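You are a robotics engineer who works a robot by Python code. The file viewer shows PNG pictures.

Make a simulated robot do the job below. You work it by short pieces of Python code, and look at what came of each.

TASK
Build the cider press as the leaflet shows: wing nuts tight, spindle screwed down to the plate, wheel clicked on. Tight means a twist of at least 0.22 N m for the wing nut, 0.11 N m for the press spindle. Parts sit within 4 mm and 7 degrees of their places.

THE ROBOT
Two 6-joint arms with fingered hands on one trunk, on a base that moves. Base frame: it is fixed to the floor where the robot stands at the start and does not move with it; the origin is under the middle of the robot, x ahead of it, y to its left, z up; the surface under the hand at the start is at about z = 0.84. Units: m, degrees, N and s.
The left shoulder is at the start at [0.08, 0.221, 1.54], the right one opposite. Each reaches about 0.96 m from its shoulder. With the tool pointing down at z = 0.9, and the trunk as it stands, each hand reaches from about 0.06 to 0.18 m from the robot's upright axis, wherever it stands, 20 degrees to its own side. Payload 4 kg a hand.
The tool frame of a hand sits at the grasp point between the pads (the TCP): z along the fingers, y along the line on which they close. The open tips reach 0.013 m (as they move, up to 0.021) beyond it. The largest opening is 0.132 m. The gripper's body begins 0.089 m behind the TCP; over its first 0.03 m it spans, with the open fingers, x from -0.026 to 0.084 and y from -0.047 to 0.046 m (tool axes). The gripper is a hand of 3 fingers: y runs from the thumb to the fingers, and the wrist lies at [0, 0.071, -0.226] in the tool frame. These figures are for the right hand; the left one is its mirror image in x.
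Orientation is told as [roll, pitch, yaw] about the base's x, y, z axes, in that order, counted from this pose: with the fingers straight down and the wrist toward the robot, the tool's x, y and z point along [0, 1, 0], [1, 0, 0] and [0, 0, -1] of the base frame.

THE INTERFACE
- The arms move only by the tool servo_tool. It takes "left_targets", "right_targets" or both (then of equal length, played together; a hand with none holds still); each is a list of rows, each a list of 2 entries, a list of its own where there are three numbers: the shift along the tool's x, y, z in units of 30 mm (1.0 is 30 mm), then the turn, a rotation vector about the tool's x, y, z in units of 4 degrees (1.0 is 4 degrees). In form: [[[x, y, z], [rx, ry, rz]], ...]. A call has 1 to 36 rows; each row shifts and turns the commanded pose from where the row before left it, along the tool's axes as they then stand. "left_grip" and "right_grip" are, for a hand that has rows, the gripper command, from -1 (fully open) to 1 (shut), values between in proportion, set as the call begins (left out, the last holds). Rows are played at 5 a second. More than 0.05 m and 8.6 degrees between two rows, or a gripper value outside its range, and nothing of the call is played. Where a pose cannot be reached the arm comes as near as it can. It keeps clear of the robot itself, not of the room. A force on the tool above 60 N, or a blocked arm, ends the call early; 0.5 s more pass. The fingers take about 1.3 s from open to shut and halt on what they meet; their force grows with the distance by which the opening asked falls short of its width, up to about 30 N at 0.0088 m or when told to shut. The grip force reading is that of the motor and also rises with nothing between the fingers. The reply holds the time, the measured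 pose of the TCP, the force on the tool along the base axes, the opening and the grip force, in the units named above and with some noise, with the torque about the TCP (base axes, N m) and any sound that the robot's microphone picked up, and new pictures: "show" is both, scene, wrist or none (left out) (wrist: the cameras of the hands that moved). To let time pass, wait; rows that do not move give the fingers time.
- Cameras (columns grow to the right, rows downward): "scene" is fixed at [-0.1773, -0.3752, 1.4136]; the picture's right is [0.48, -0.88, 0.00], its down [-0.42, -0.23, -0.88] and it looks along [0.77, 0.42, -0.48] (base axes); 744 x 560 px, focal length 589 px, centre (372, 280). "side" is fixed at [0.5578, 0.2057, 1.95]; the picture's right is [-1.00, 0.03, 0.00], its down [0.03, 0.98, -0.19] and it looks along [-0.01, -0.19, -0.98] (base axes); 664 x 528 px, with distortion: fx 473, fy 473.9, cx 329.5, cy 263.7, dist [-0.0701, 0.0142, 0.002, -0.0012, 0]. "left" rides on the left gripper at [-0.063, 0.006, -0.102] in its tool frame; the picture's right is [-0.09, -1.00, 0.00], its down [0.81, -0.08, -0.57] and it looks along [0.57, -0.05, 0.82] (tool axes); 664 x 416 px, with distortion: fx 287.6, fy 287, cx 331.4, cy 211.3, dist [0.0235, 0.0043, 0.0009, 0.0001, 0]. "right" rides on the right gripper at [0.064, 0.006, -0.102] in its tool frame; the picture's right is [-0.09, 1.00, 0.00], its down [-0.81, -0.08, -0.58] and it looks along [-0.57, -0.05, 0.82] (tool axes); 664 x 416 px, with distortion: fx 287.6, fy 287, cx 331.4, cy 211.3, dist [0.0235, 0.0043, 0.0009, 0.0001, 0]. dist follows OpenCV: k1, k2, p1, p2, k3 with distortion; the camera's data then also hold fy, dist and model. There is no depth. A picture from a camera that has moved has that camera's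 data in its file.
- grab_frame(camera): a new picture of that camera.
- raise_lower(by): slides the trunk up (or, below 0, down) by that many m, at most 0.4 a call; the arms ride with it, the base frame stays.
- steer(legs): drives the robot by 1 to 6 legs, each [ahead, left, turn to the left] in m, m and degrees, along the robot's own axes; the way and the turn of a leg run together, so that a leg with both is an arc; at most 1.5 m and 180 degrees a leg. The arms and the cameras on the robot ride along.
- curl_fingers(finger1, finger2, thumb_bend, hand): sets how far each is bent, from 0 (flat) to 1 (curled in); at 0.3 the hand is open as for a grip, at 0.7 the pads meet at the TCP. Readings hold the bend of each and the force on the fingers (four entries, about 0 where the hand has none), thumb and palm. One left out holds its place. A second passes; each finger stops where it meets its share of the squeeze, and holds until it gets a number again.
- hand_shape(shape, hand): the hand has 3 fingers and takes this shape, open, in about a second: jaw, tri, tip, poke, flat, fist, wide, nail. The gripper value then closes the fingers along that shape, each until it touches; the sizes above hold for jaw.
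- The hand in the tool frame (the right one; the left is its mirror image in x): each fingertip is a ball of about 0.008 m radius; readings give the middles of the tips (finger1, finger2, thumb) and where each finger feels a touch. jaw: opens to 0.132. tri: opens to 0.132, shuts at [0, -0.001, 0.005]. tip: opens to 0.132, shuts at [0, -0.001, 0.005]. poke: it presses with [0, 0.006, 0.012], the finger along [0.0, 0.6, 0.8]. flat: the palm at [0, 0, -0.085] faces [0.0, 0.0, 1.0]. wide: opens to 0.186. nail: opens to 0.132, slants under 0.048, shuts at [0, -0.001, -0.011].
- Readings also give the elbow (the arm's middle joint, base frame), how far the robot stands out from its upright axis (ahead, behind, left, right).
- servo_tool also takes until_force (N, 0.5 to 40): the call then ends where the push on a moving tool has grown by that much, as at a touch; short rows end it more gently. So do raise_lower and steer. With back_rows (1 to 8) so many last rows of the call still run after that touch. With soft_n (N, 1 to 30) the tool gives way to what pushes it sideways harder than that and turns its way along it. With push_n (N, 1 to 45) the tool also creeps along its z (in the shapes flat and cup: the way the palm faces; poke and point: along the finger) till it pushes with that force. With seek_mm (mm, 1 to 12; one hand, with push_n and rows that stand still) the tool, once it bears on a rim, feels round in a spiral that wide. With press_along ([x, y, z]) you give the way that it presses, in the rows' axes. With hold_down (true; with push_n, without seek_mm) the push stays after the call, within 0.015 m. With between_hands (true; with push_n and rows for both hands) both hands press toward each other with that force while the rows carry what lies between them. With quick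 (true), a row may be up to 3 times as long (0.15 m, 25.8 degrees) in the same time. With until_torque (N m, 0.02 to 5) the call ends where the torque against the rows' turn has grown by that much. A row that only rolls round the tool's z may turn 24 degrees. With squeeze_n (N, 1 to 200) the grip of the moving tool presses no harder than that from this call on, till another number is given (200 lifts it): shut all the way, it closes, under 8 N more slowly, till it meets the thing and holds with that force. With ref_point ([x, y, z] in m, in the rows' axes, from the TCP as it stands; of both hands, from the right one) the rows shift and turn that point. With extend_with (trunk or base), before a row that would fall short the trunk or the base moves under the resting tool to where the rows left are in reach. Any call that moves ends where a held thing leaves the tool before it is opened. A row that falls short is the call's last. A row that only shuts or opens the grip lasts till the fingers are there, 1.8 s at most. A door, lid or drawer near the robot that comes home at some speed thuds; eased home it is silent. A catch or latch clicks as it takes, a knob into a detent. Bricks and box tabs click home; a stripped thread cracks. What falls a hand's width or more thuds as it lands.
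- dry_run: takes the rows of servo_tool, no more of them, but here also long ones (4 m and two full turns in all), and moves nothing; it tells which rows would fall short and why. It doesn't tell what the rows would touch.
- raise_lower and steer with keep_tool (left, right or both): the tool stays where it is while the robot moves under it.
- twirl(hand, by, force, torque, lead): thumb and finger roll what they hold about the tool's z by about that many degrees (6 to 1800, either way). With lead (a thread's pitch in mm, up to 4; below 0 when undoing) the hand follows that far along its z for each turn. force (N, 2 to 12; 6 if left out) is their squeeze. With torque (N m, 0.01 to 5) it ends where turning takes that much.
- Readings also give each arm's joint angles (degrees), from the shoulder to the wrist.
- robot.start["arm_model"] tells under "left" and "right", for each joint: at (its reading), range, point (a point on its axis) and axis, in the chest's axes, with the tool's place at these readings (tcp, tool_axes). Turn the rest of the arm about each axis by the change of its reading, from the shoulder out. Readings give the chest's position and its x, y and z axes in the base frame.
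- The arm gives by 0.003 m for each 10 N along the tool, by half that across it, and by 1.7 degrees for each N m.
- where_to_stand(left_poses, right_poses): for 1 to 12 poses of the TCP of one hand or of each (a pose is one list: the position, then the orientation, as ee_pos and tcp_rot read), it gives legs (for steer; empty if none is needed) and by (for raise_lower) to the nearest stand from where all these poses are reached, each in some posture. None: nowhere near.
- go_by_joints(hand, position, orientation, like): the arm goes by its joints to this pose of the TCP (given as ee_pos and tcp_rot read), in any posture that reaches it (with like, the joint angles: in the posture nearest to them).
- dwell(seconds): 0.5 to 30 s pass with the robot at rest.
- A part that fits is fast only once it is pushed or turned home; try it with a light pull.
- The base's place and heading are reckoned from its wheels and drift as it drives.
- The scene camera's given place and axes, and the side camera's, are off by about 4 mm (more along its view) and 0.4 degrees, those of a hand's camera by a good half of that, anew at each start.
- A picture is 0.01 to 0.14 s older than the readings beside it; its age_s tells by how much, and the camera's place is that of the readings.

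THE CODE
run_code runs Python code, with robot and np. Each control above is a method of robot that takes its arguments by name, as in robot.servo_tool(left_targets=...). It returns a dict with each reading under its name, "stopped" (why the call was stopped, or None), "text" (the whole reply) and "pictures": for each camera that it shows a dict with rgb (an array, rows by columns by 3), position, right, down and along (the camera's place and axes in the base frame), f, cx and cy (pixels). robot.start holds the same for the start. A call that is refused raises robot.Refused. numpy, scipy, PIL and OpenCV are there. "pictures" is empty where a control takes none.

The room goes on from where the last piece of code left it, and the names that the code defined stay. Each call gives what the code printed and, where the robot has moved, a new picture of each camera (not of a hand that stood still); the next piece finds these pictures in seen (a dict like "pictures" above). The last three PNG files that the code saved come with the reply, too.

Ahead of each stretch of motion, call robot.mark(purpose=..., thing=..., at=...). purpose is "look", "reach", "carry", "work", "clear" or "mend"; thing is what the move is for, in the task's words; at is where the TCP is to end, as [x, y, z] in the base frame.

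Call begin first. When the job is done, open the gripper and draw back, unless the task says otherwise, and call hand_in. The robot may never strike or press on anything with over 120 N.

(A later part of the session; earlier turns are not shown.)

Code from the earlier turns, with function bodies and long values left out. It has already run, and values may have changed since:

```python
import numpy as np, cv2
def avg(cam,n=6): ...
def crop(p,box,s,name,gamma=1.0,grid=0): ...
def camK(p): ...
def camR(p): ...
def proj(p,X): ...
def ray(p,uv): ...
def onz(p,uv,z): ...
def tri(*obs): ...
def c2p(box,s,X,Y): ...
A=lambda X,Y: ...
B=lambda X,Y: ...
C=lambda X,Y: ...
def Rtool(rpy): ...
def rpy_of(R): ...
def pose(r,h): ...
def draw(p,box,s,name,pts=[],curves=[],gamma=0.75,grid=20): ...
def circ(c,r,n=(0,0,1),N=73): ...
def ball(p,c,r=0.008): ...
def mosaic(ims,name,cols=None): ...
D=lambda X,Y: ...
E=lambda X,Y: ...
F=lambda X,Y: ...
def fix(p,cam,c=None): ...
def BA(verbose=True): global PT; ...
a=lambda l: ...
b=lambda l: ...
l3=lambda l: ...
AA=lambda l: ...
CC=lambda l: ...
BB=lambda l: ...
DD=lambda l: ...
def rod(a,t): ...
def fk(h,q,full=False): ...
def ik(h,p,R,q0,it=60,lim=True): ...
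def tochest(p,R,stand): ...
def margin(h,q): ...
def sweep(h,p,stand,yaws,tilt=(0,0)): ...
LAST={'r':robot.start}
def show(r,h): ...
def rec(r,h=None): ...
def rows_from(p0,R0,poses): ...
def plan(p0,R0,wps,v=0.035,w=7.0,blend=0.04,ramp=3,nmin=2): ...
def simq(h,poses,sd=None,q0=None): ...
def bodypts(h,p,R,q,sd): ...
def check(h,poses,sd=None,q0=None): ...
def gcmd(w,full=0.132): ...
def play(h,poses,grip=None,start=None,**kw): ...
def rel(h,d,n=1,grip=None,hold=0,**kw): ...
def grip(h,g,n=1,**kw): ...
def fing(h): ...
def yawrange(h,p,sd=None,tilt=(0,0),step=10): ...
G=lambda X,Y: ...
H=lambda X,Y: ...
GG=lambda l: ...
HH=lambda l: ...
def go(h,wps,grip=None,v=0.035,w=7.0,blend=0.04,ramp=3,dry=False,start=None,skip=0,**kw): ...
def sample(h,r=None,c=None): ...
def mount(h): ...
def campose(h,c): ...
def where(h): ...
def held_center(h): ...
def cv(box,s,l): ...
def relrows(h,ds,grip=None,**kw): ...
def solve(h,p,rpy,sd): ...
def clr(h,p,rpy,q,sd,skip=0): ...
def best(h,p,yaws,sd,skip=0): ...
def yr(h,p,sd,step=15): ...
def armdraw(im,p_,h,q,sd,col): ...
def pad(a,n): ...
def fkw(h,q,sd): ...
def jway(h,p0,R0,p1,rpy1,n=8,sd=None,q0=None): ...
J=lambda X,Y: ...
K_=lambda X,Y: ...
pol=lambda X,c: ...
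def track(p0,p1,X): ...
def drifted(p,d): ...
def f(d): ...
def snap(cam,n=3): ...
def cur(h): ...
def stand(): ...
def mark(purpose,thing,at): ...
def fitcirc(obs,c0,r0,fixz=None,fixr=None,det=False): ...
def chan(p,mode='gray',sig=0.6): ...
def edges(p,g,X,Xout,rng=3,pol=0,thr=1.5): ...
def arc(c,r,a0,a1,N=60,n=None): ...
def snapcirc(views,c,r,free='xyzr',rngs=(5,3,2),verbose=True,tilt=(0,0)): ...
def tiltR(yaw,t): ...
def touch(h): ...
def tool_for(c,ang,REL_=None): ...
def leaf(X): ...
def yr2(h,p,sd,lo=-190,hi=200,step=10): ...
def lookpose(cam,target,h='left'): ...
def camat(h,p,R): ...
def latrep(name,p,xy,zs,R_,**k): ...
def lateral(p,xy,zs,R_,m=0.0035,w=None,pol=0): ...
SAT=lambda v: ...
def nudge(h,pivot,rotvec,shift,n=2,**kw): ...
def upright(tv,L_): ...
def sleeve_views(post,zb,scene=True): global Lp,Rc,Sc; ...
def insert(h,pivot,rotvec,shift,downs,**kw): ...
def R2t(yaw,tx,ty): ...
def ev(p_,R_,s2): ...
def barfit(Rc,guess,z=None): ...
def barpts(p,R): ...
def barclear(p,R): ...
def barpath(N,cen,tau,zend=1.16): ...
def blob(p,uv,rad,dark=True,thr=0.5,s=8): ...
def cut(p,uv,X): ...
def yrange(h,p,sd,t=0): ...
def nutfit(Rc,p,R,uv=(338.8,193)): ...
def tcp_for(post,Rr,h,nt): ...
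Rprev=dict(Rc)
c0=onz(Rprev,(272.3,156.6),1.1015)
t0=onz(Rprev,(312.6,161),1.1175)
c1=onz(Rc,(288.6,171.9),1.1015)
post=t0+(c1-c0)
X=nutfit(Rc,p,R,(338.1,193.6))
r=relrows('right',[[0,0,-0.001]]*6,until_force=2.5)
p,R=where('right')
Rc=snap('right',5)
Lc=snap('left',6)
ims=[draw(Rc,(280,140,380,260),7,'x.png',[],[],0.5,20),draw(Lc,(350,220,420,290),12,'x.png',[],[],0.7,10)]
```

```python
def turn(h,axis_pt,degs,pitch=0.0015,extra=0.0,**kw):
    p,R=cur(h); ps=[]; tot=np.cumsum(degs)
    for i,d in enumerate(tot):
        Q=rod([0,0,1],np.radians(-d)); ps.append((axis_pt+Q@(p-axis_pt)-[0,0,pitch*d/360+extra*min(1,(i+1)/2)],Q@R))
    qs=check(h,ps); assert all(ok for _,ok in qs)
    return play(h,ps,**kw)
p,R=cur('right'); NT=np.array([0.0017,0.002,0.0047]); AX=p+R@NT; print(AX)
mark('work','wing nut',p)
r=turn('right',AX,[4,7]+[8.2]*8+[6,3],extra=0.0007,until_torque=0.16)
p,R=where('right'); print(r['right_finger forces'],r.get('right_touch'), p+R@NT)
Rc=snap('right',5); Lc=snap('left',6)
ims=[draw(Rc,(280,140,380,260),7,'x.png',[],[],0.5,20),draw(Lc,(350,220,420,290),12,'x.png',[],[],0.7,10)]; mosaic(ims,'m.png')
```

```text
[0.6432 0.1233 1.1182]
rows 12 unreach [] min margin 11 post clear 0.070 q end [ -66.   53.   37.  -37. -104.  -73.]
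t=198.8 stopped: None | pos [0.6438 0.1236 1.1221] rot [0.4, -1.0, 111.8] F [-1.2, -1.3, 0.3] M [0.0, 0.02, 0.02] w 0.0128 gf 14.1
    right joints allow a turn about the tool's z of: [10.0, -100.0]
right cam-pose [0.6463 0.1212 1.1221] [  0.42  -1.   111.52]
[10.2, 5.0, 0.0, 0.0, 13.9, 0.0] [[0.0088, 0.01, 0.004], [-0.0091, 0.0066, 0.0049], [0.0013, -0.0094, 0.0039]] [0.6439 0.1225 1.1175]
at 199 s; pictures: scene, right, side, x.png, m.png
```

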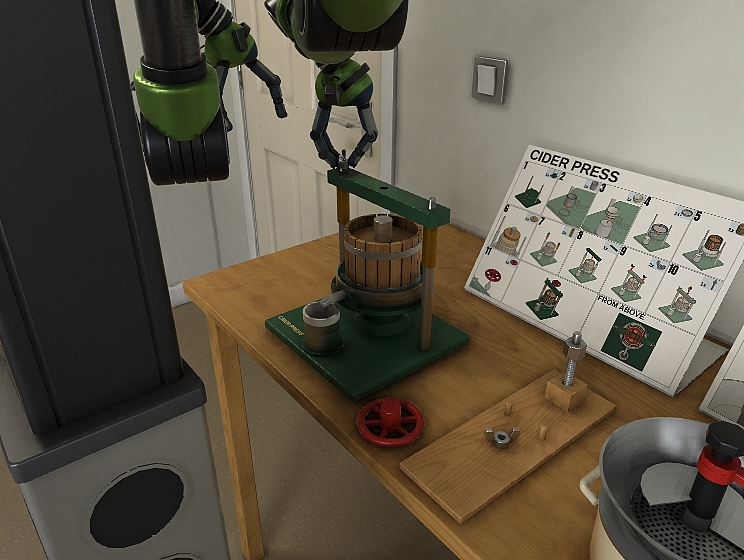

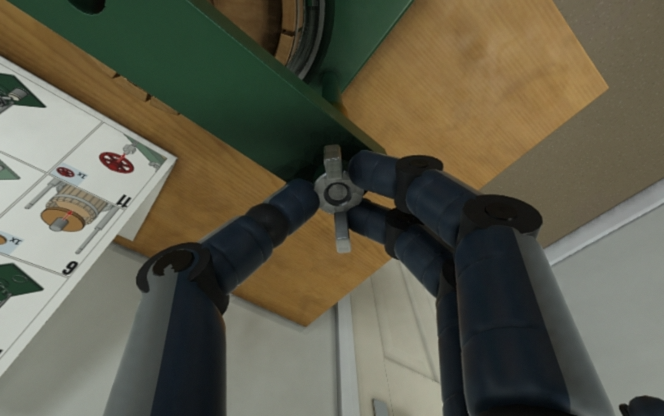

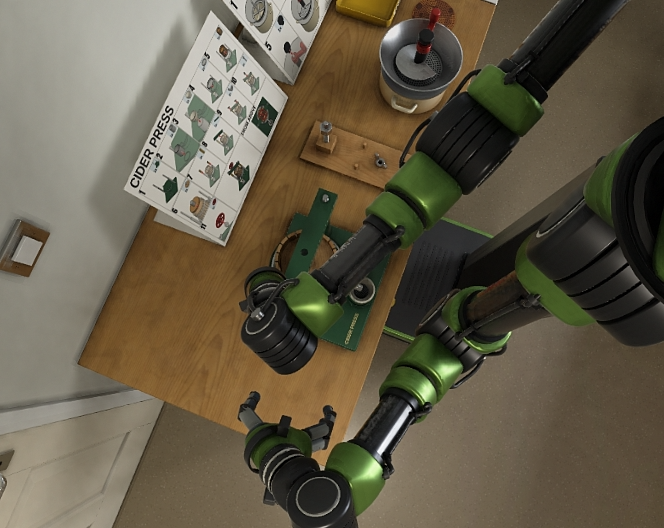

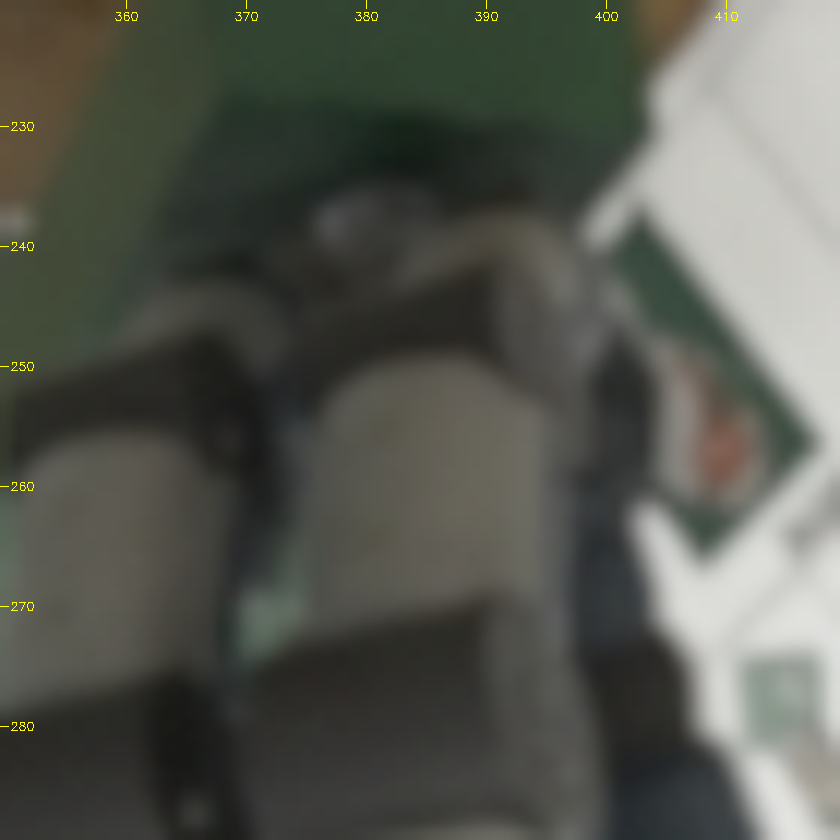

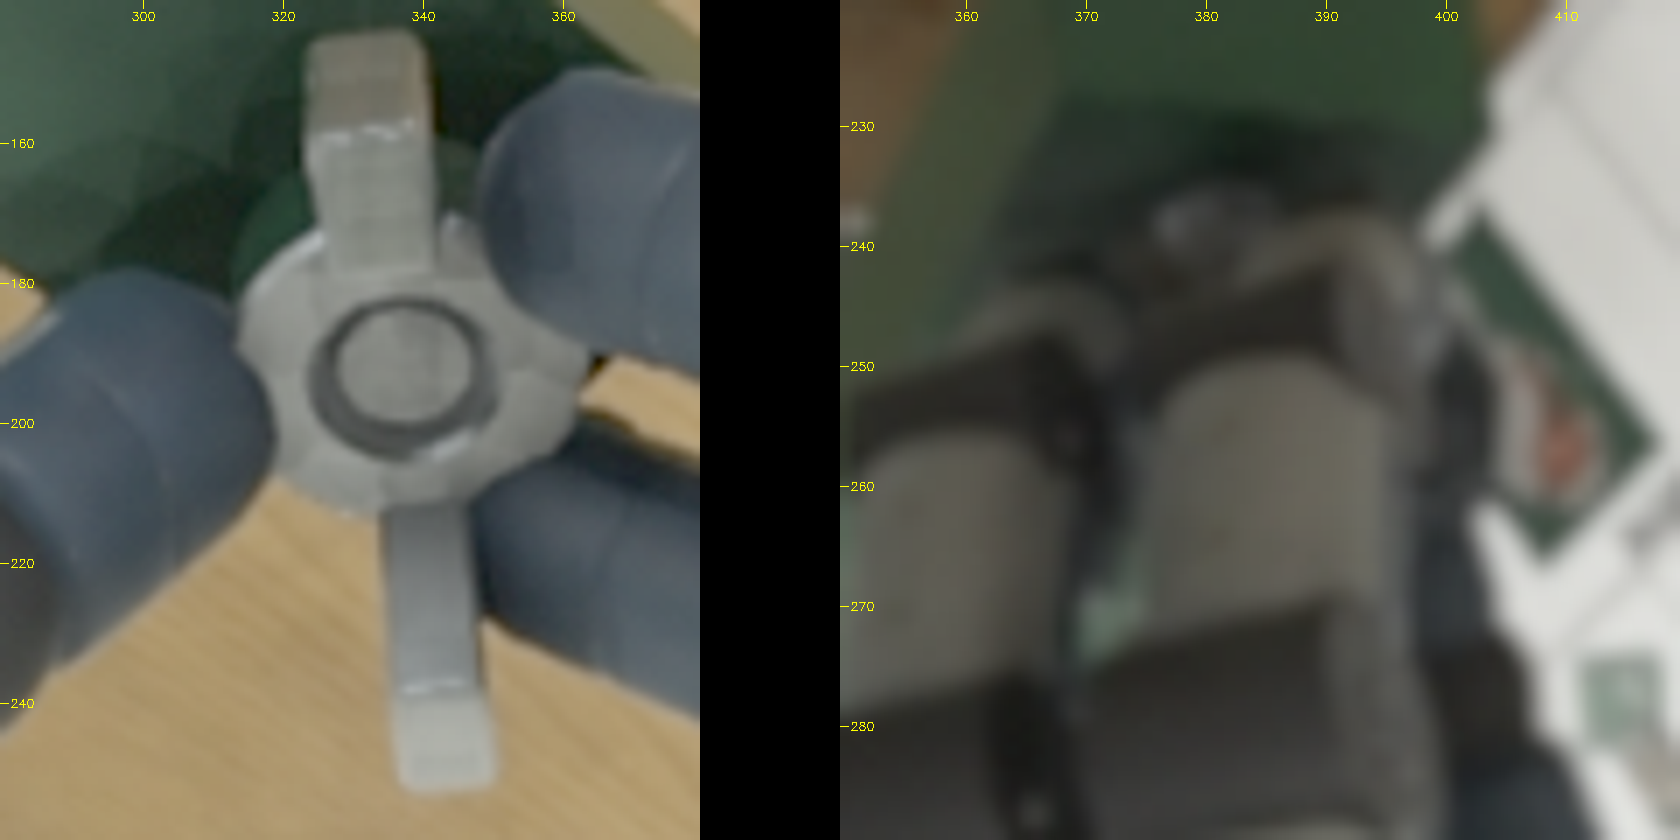

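```python
p,R=cur('right'); AX=p+R@NT
AXL=np.array([0.6435,0.1229,1.1178])
hd=lambda a_:np.array([np.cos(np.radians(a_)),np.sin(np.radians(a_)),0])
TH=np.array([0,-0.054,0.0035])
R1=tiltR(160,-1.0); T1=AX+0.0235*hd(262)+[0,0,0.0075]; p1=T1-R1@TH
n=9; ps=[]
for i,s_ in enumerate([0.0,0.04,0.14,0.29,0.46,0.63,0.79,0.92,1.0]):
    Ri=tiltR(111.5+(160-111.5)*s_,-1.0); sz=min(1,(i+1)/4)
    th=np.array([0,-0.0145-0.0395*s_,0.0035]); Ti=AX+(0.0167+(0.0235-0.0167)*s_)*hd(291.5+(262-291.5)*s_)+[0,0,0.001+0.0065*sz]
    ps.append((Ti-Ri@th,Ri))
ps[0]=(p+[0,0,0.001],R)
qs=check('right',ps); rows=np.array(rows_from(p,R,ps)); print(np.linalg.norm(rows[:,1],axis=1).max()*4)
mark('work','wing nut',ps[-1][0])
r=play('right',ps,gcmd(0.09))
p,R=where('right'); print(r['right_finger forces'],r['right_fingertips'])
Rc=snap('right',5); Lc=snap('left',6)
ims=[draw(Rc,(170,130,330,280),5.6,'x.png',[AX,p+R@np.array(r['right_fingertips'][2])],[],0.5,20),draw(Lc,(340,220,420,290),12,'x.png',[],[],0.7,10)]; mosaic(ims,'m.png')
```

```text
rows 9 unreach [] min margin 11 post clear 0.071 q end [ -69.   32.   77.  -35.  -90. -119.]
8.245000000000017
t=202.4 stopped: None | pos [0.5872 0.1202 1.1294] rot [-0.2, -1.1, 160.1] F [0.6, -0.2, 0.0] M [0.01, 0.02, -0.03] w 0.0889 gf 0.1
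    right joints allow a turn about the tool's z of: [50.0, -50.0]
right cam-pose [0.5896 0.1186 1.1292] [ -0.06  -1.1  159.95]
[0.1, 0.0, 0.1, 0.0, 0.0, 0.0] [[0.0115, 0.0534, 0.0044], [-0.0117, 0.0528, 0.0049], [-0.0002, -0.0543, 0.0036]]
at 202 s; pictures: scene, right, side, x.png, m.png
```

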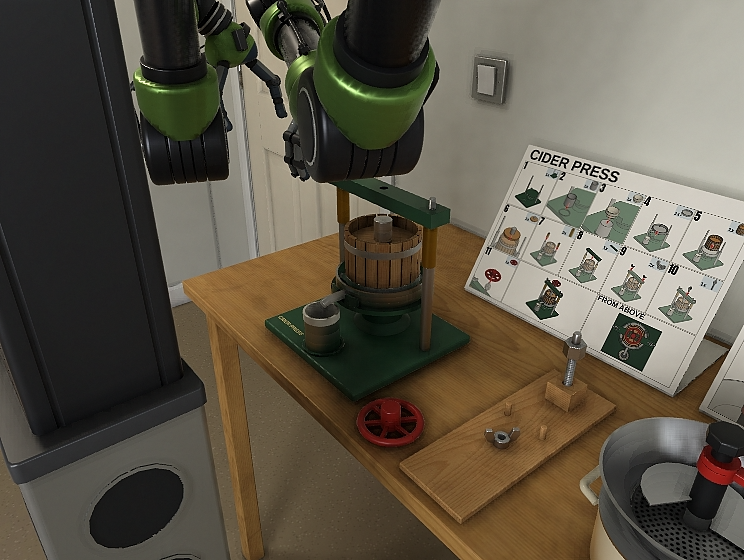

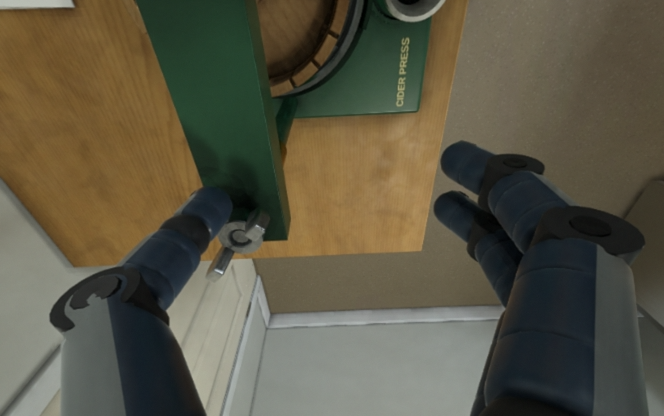

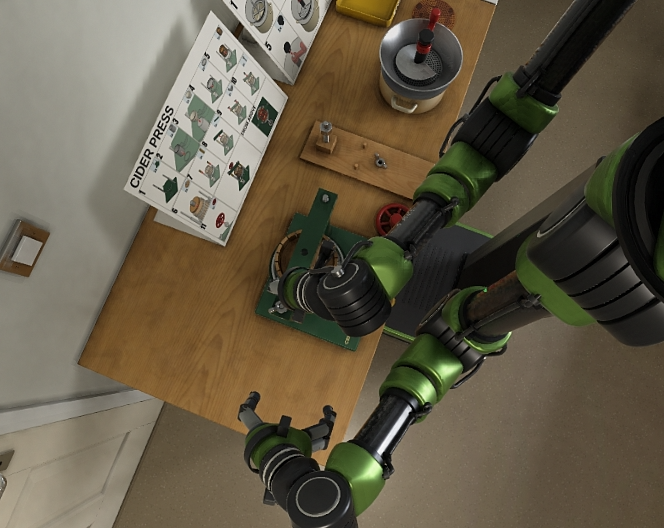

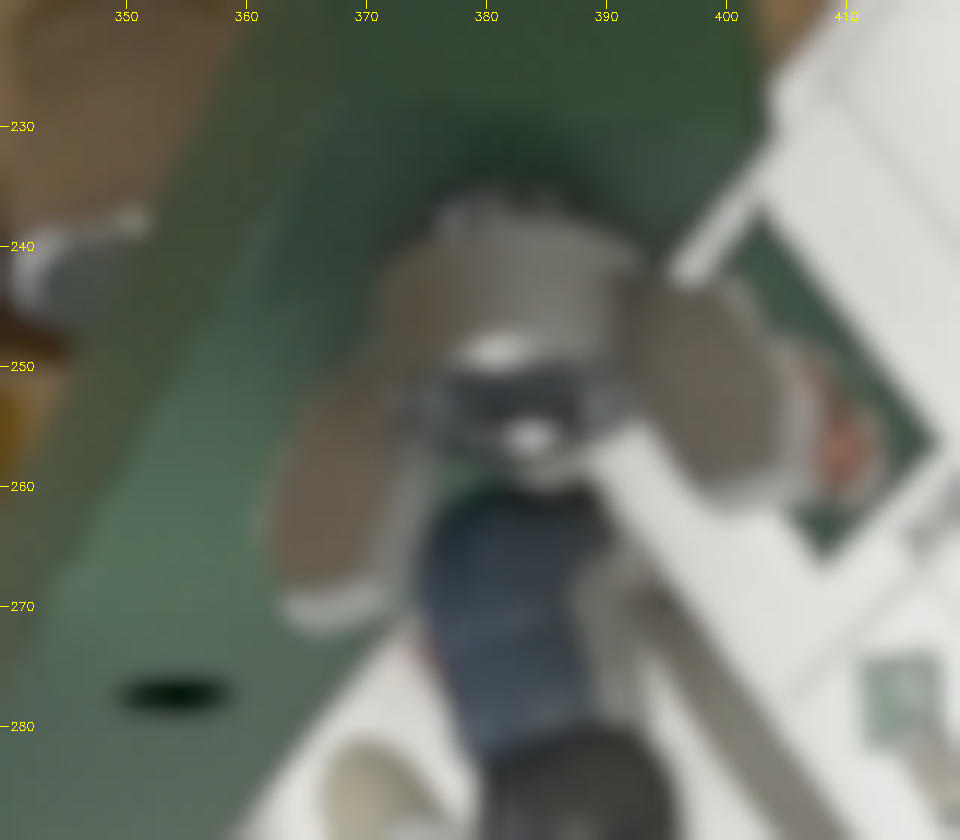

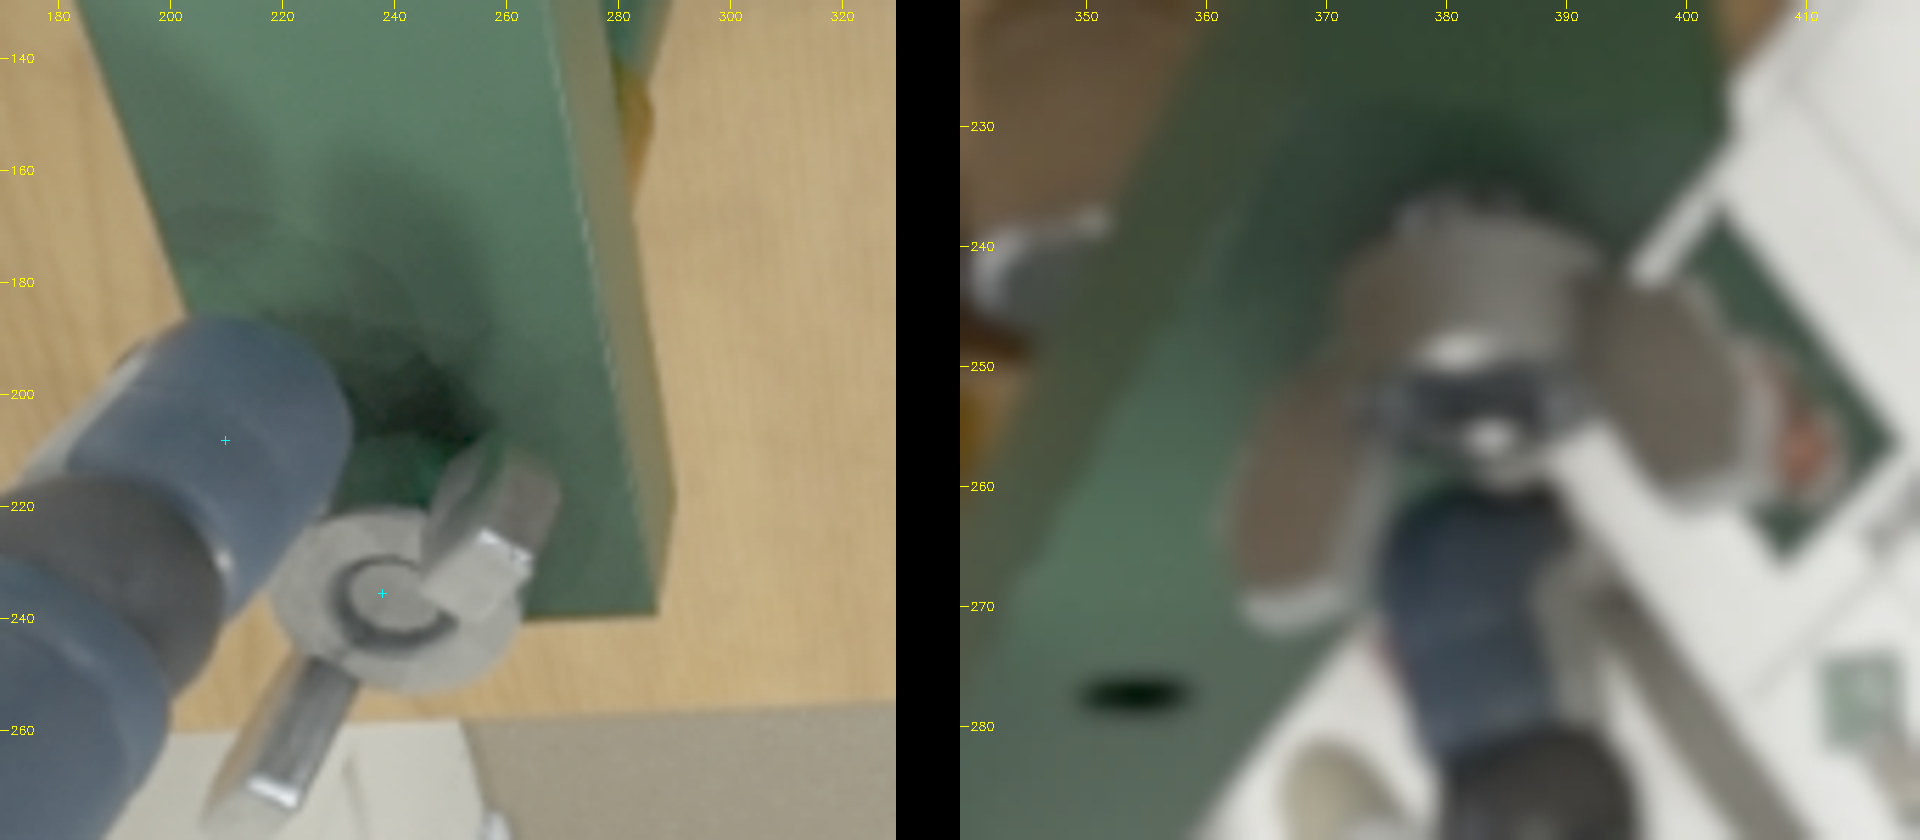

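```python
def spin(ax,deg,rho=0.021,step=20,pitch=0.0015,uf=4.0,zc=None,yaw1=None,h='right'):
    p,R=cur(h); th=np.array(LAST['r'][h+'_fingertips'][2])*[0,1,0]+[0.001,0,0.0036]; T0=p+R@th
    a0=np.degrees(np.arctan2(T0[1]-ax[1],T0[0]-ax[0])); r0=np.hypot(*(T0-ax)[:2]); n=int(np.ceil(deg/step)); ps=[]
    z0=T0[2] if zc is None else zc
    for i in range(1,n+1):
        d=deg*i/n; k=min(1,i/2); Ri=R if yaw1 is None else rod([0,0,1],np.radians(yaw1*i/n))@R
        T_=np.r_[ax[:2],0]+(r0+(rho-r0)*k)*hd(a0-d)+[0,0,T0[2]+(z0-T0[2])*k-pitch*d/360]; ps.append((T_-Ri@th,Ri))
    qs=check(h,ps); assert all(ok for _,ok in qs); print('start angle %.0f r %.4f z %.4f'%(a0,r0,T0[2]))
    return play(h,ps,until_force=uf)
AX=onz(Rc,(240,237),1.1175); print(AX)
r=spin(AX,385)
p,R=where('right'); print(r['right_finger forces'],r.get('right_touch'))
Rc=snap('right',5); Lc=snap('left',6)
ims=[draw(Rc,(130,130,330,300),4.9,'x.png',[AX],[],0.5,20),draw(Lc,(340,220,420,290),12,'x.png',[],[],0.7,10)]; mosaic(ims,'m.png')
```

```text
[0.6434 0.1238 1.1175]
rows 20 unreach [] min margin 23 post clear 0.079 q end [ -71.   32.   76.  -35.  -91. -118.]
start angle -98 r 0.0249 z 1.1245
t=204.2 stopped: stopped in row 5 (right hand): the force on the tool changed by as much as was asked; the commanded pose now lies on the row's line, as far along as the tool got | pos [0.5726 0.1348 1.1288] rot [0.0, -1.0, 159.9] F [0.0, -0.3, 0.0] M [0.0, 0.01, -0.01] w 0.0886 gf 0.0
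    right joints allow a turn about the tool's z of: [40.0, -50.0] / stopped in row 5 (right hand): the force on the tool changed by as much as was asked; the commanded pose now lies on the row's line, as far along as the tool got
right cam-pose [0.5745 0.133  1.1291] [  0.06  -1.06 159.65]
[0.1, 0.0, 0.1, 0.0, 0.0, 0.0] None
at 204 s; pictures: scene, right, side, x.png, m.png
```

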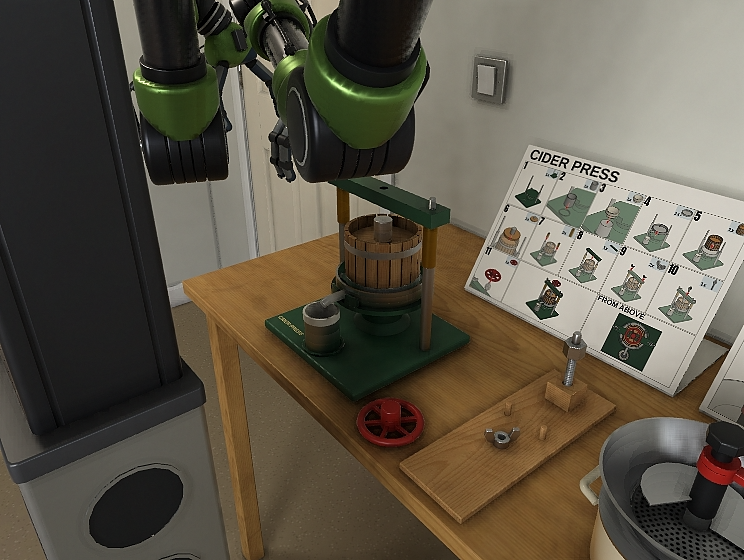

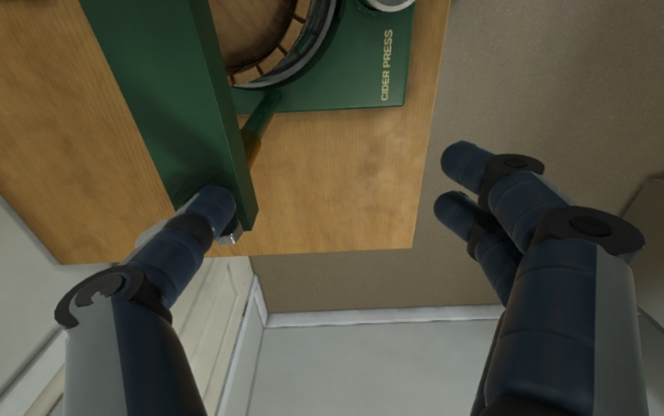

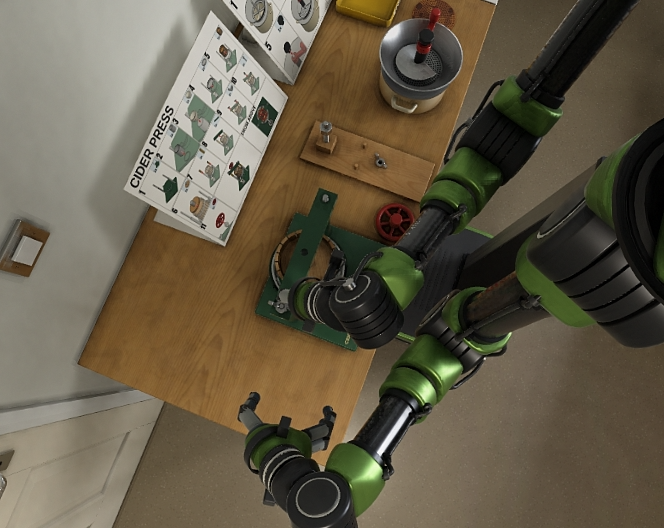

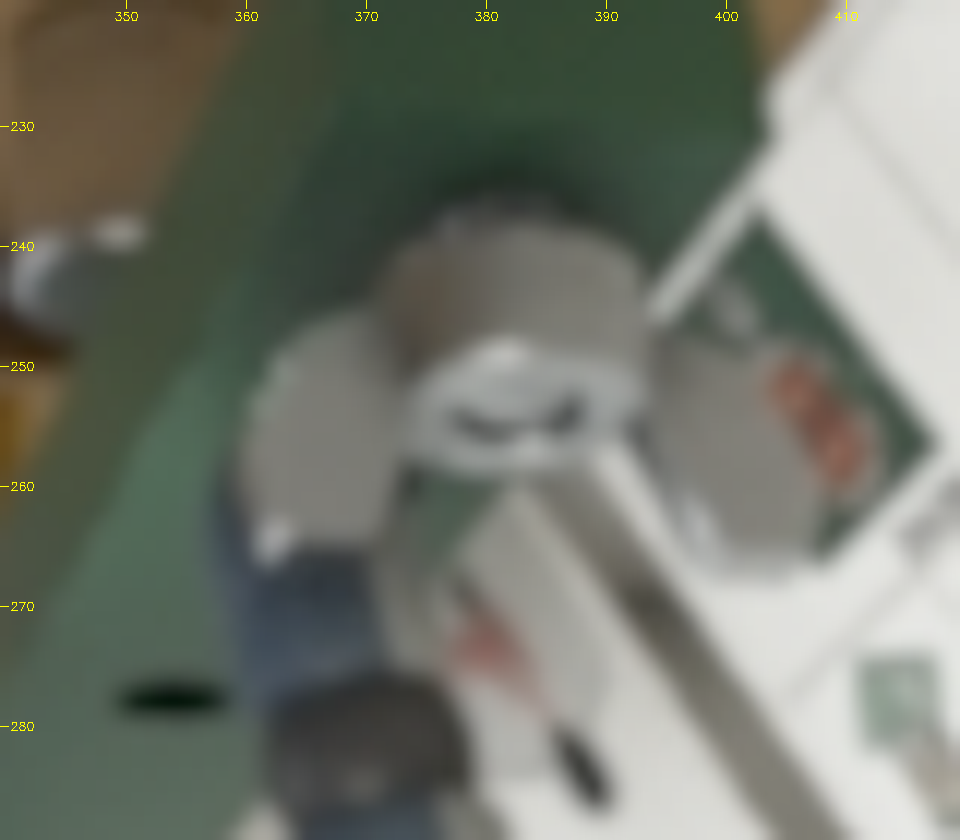

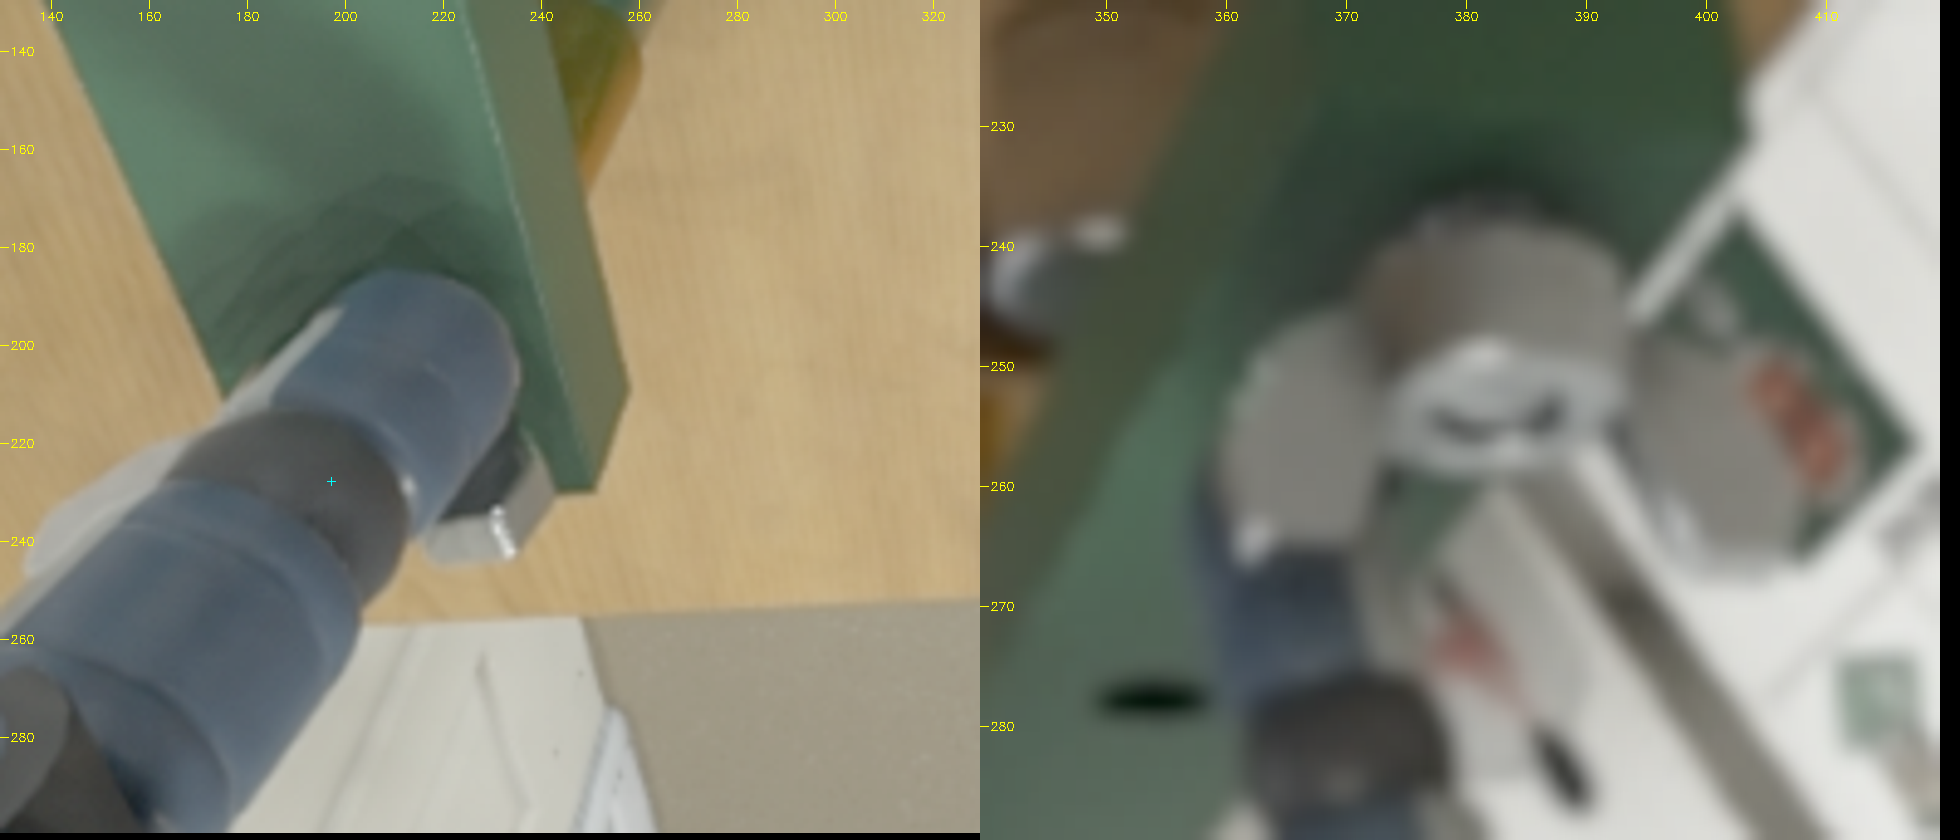

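```python
r=spin(AX,360,uf=7)
p,R=where('right'); print(r['right_finger forces'],r.get('right_touch'))
Rc=snap('right',5); Lc=snap('left',6)
ims=[draw(Rc,(130,130,330,300),4.9,'x.png',[AX],[],0.5,20),draw(Lc,(340,220,420,290),12,'x.png',[],[],0.7,10)]; mosaic(ims,'m.png')
```

```text
rows 18 unreach [] min margin 23 post clear 0.079 q end [ -71.   32.   76.  -36.  -91. -117.]
start angle -152 r 0.0219 z 1.1245
t=209.9 stopped: None | pos [0.5727 0.134  1.128 ] rot [0.1, -1.0, 159.8] F [1.2, -1.9, 0.5] M [-0.03, 0.0, -0.11] w 0.0899 gf 0.2
    right joints allow a turn about the tool's z of: [40.0, -50.0]
right cam-pose [0.5739 0.133  1.1276] [  0.03  -1.06 159.52]
[0.0, 0.0, 0.0, 0.0, 2.2, 0.0] [None, None, [-0.0066, -0.0531, 0.0028]]
at 210 s; pictures: scene, side, x.png, m.png
```

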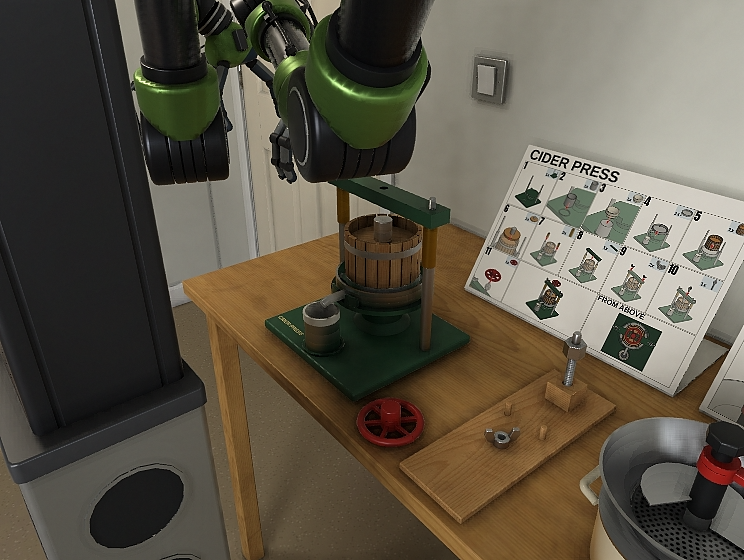

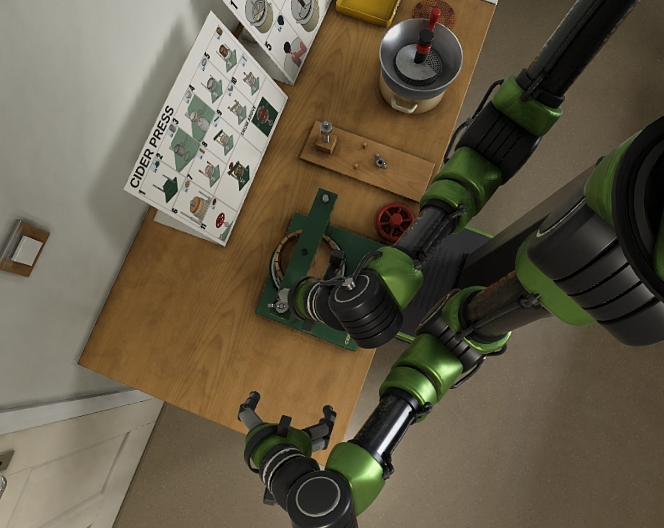

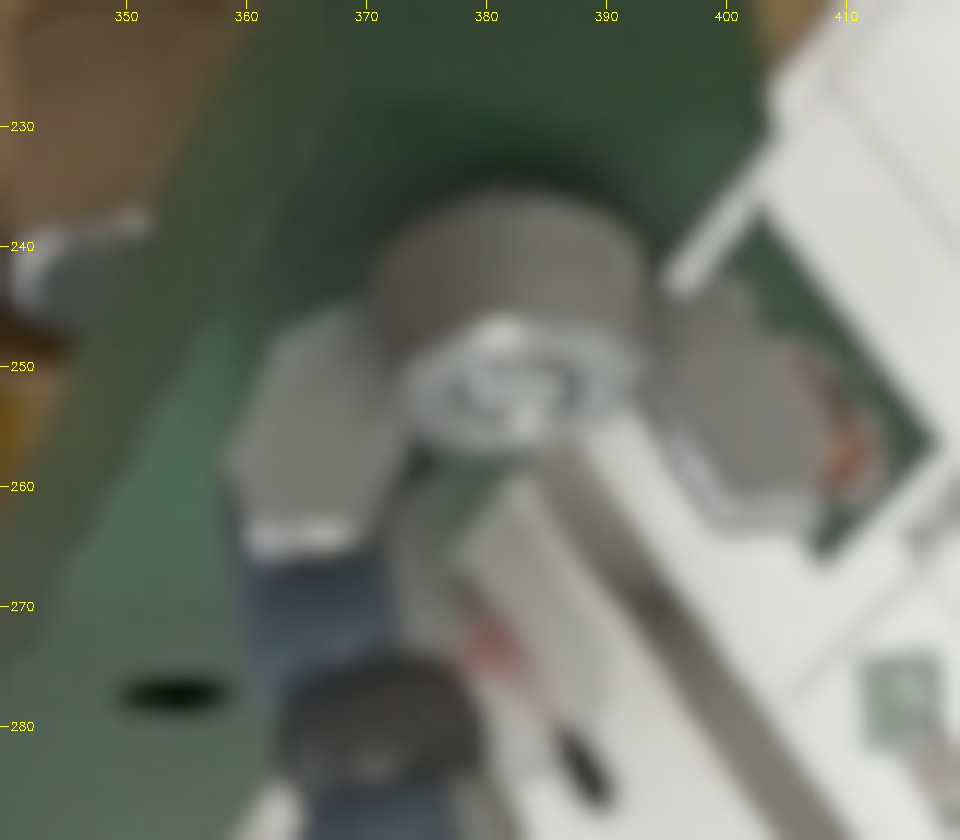

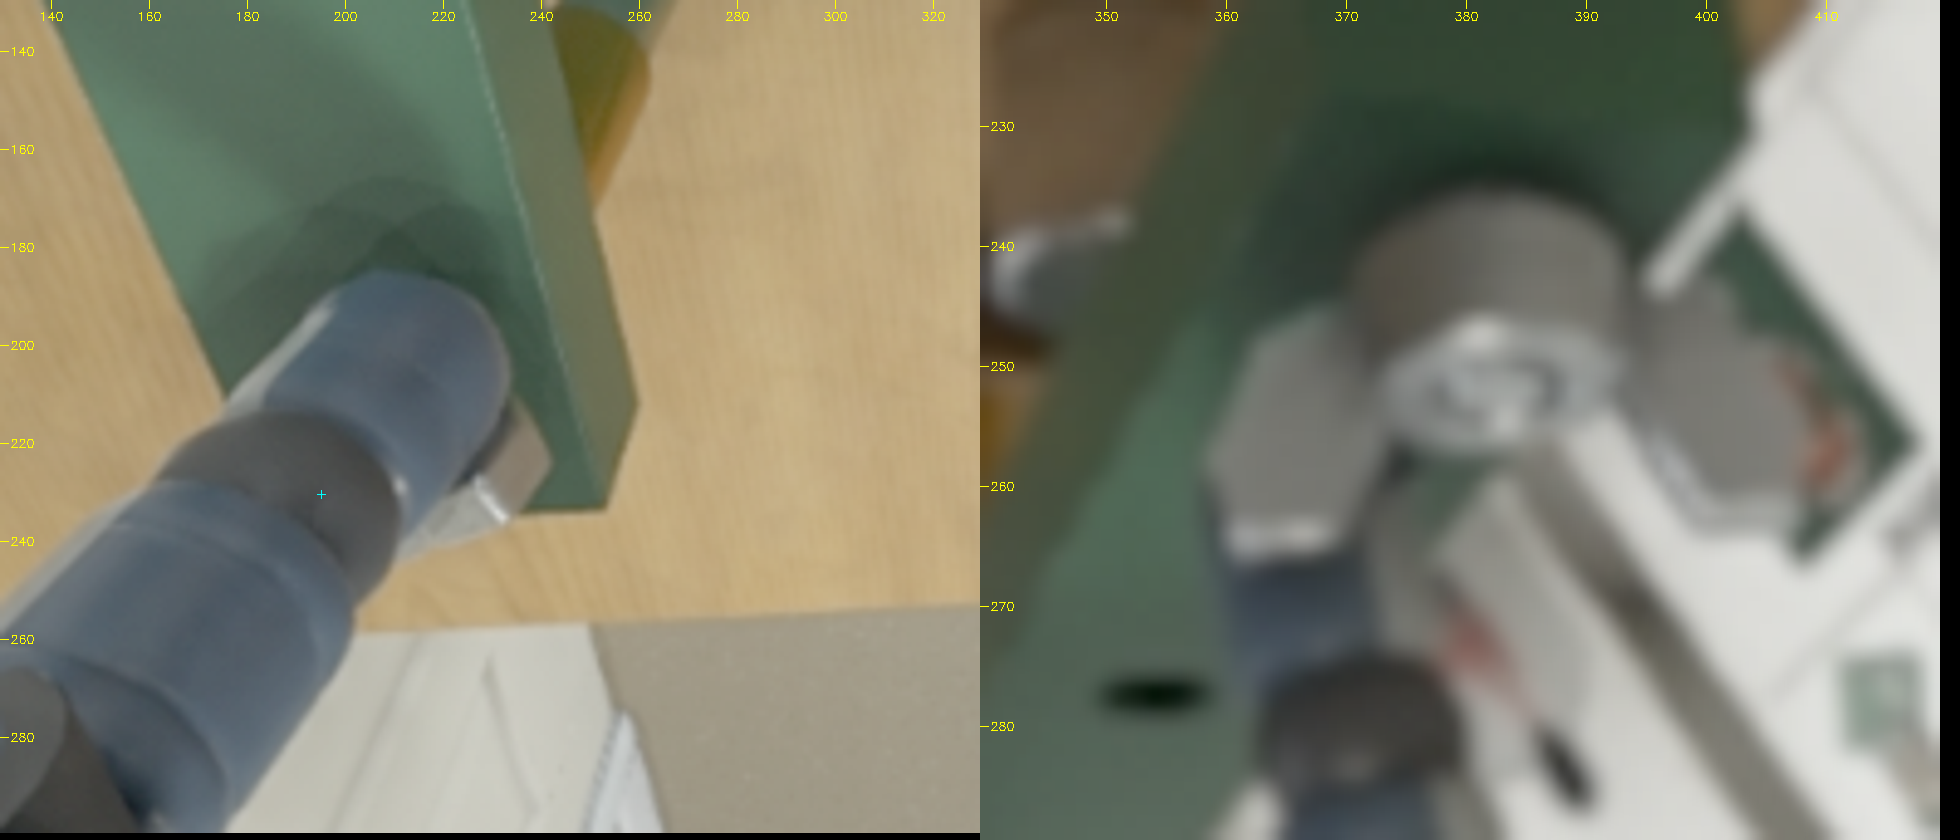

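```python
r=spin(AX,600,uf=6.5,pitch=0.0016)
p,R=where('right'); print(r['right_finger forces'],r.get('right_touch'))
Rc=snap('right',5); Lc=snap('left',6); Sd=snap('side',6)
ims=[draw(Rc,(130,130,330,300),4.9,'x.png',[AX],[],0.5,20),draw(Lc,(340,220,420,290),12,'x.png',[],[],0.7,10)]; mosaic(ims,'m.png'); crop(Sd,(258,283,308,328),14,'x.png',0.6,10)
```

```text
rows 30 unreach [] min margin 23 post clear 0.076 q end [ -69.   36.   68.  -35.  -87. -117.]
start angle -152 r 0.0224 z 1.1230
t=219.4 stopped: None | pos [0.6114 0.135  1.1251] rot [-0.1, -1.0, 160.2] F [0.4, 1.6, -0.3] M [0.02, 0.0, 0.09] w 0.0909 gf 0.1
    right joints allow a turn about the tool's z of: [80.0, -50.0]
right cam-pose [0.6135 0.1318 1.1251] [ -0.05  -1.08 159.88]
[0.0, 0.0, 0.0, 0.1, 1.6, 0.0] [None, None, [0.0061, -0.0508, 0.0023]]
at 219 s; pictures: scene, right, side, m.png, x.png
```

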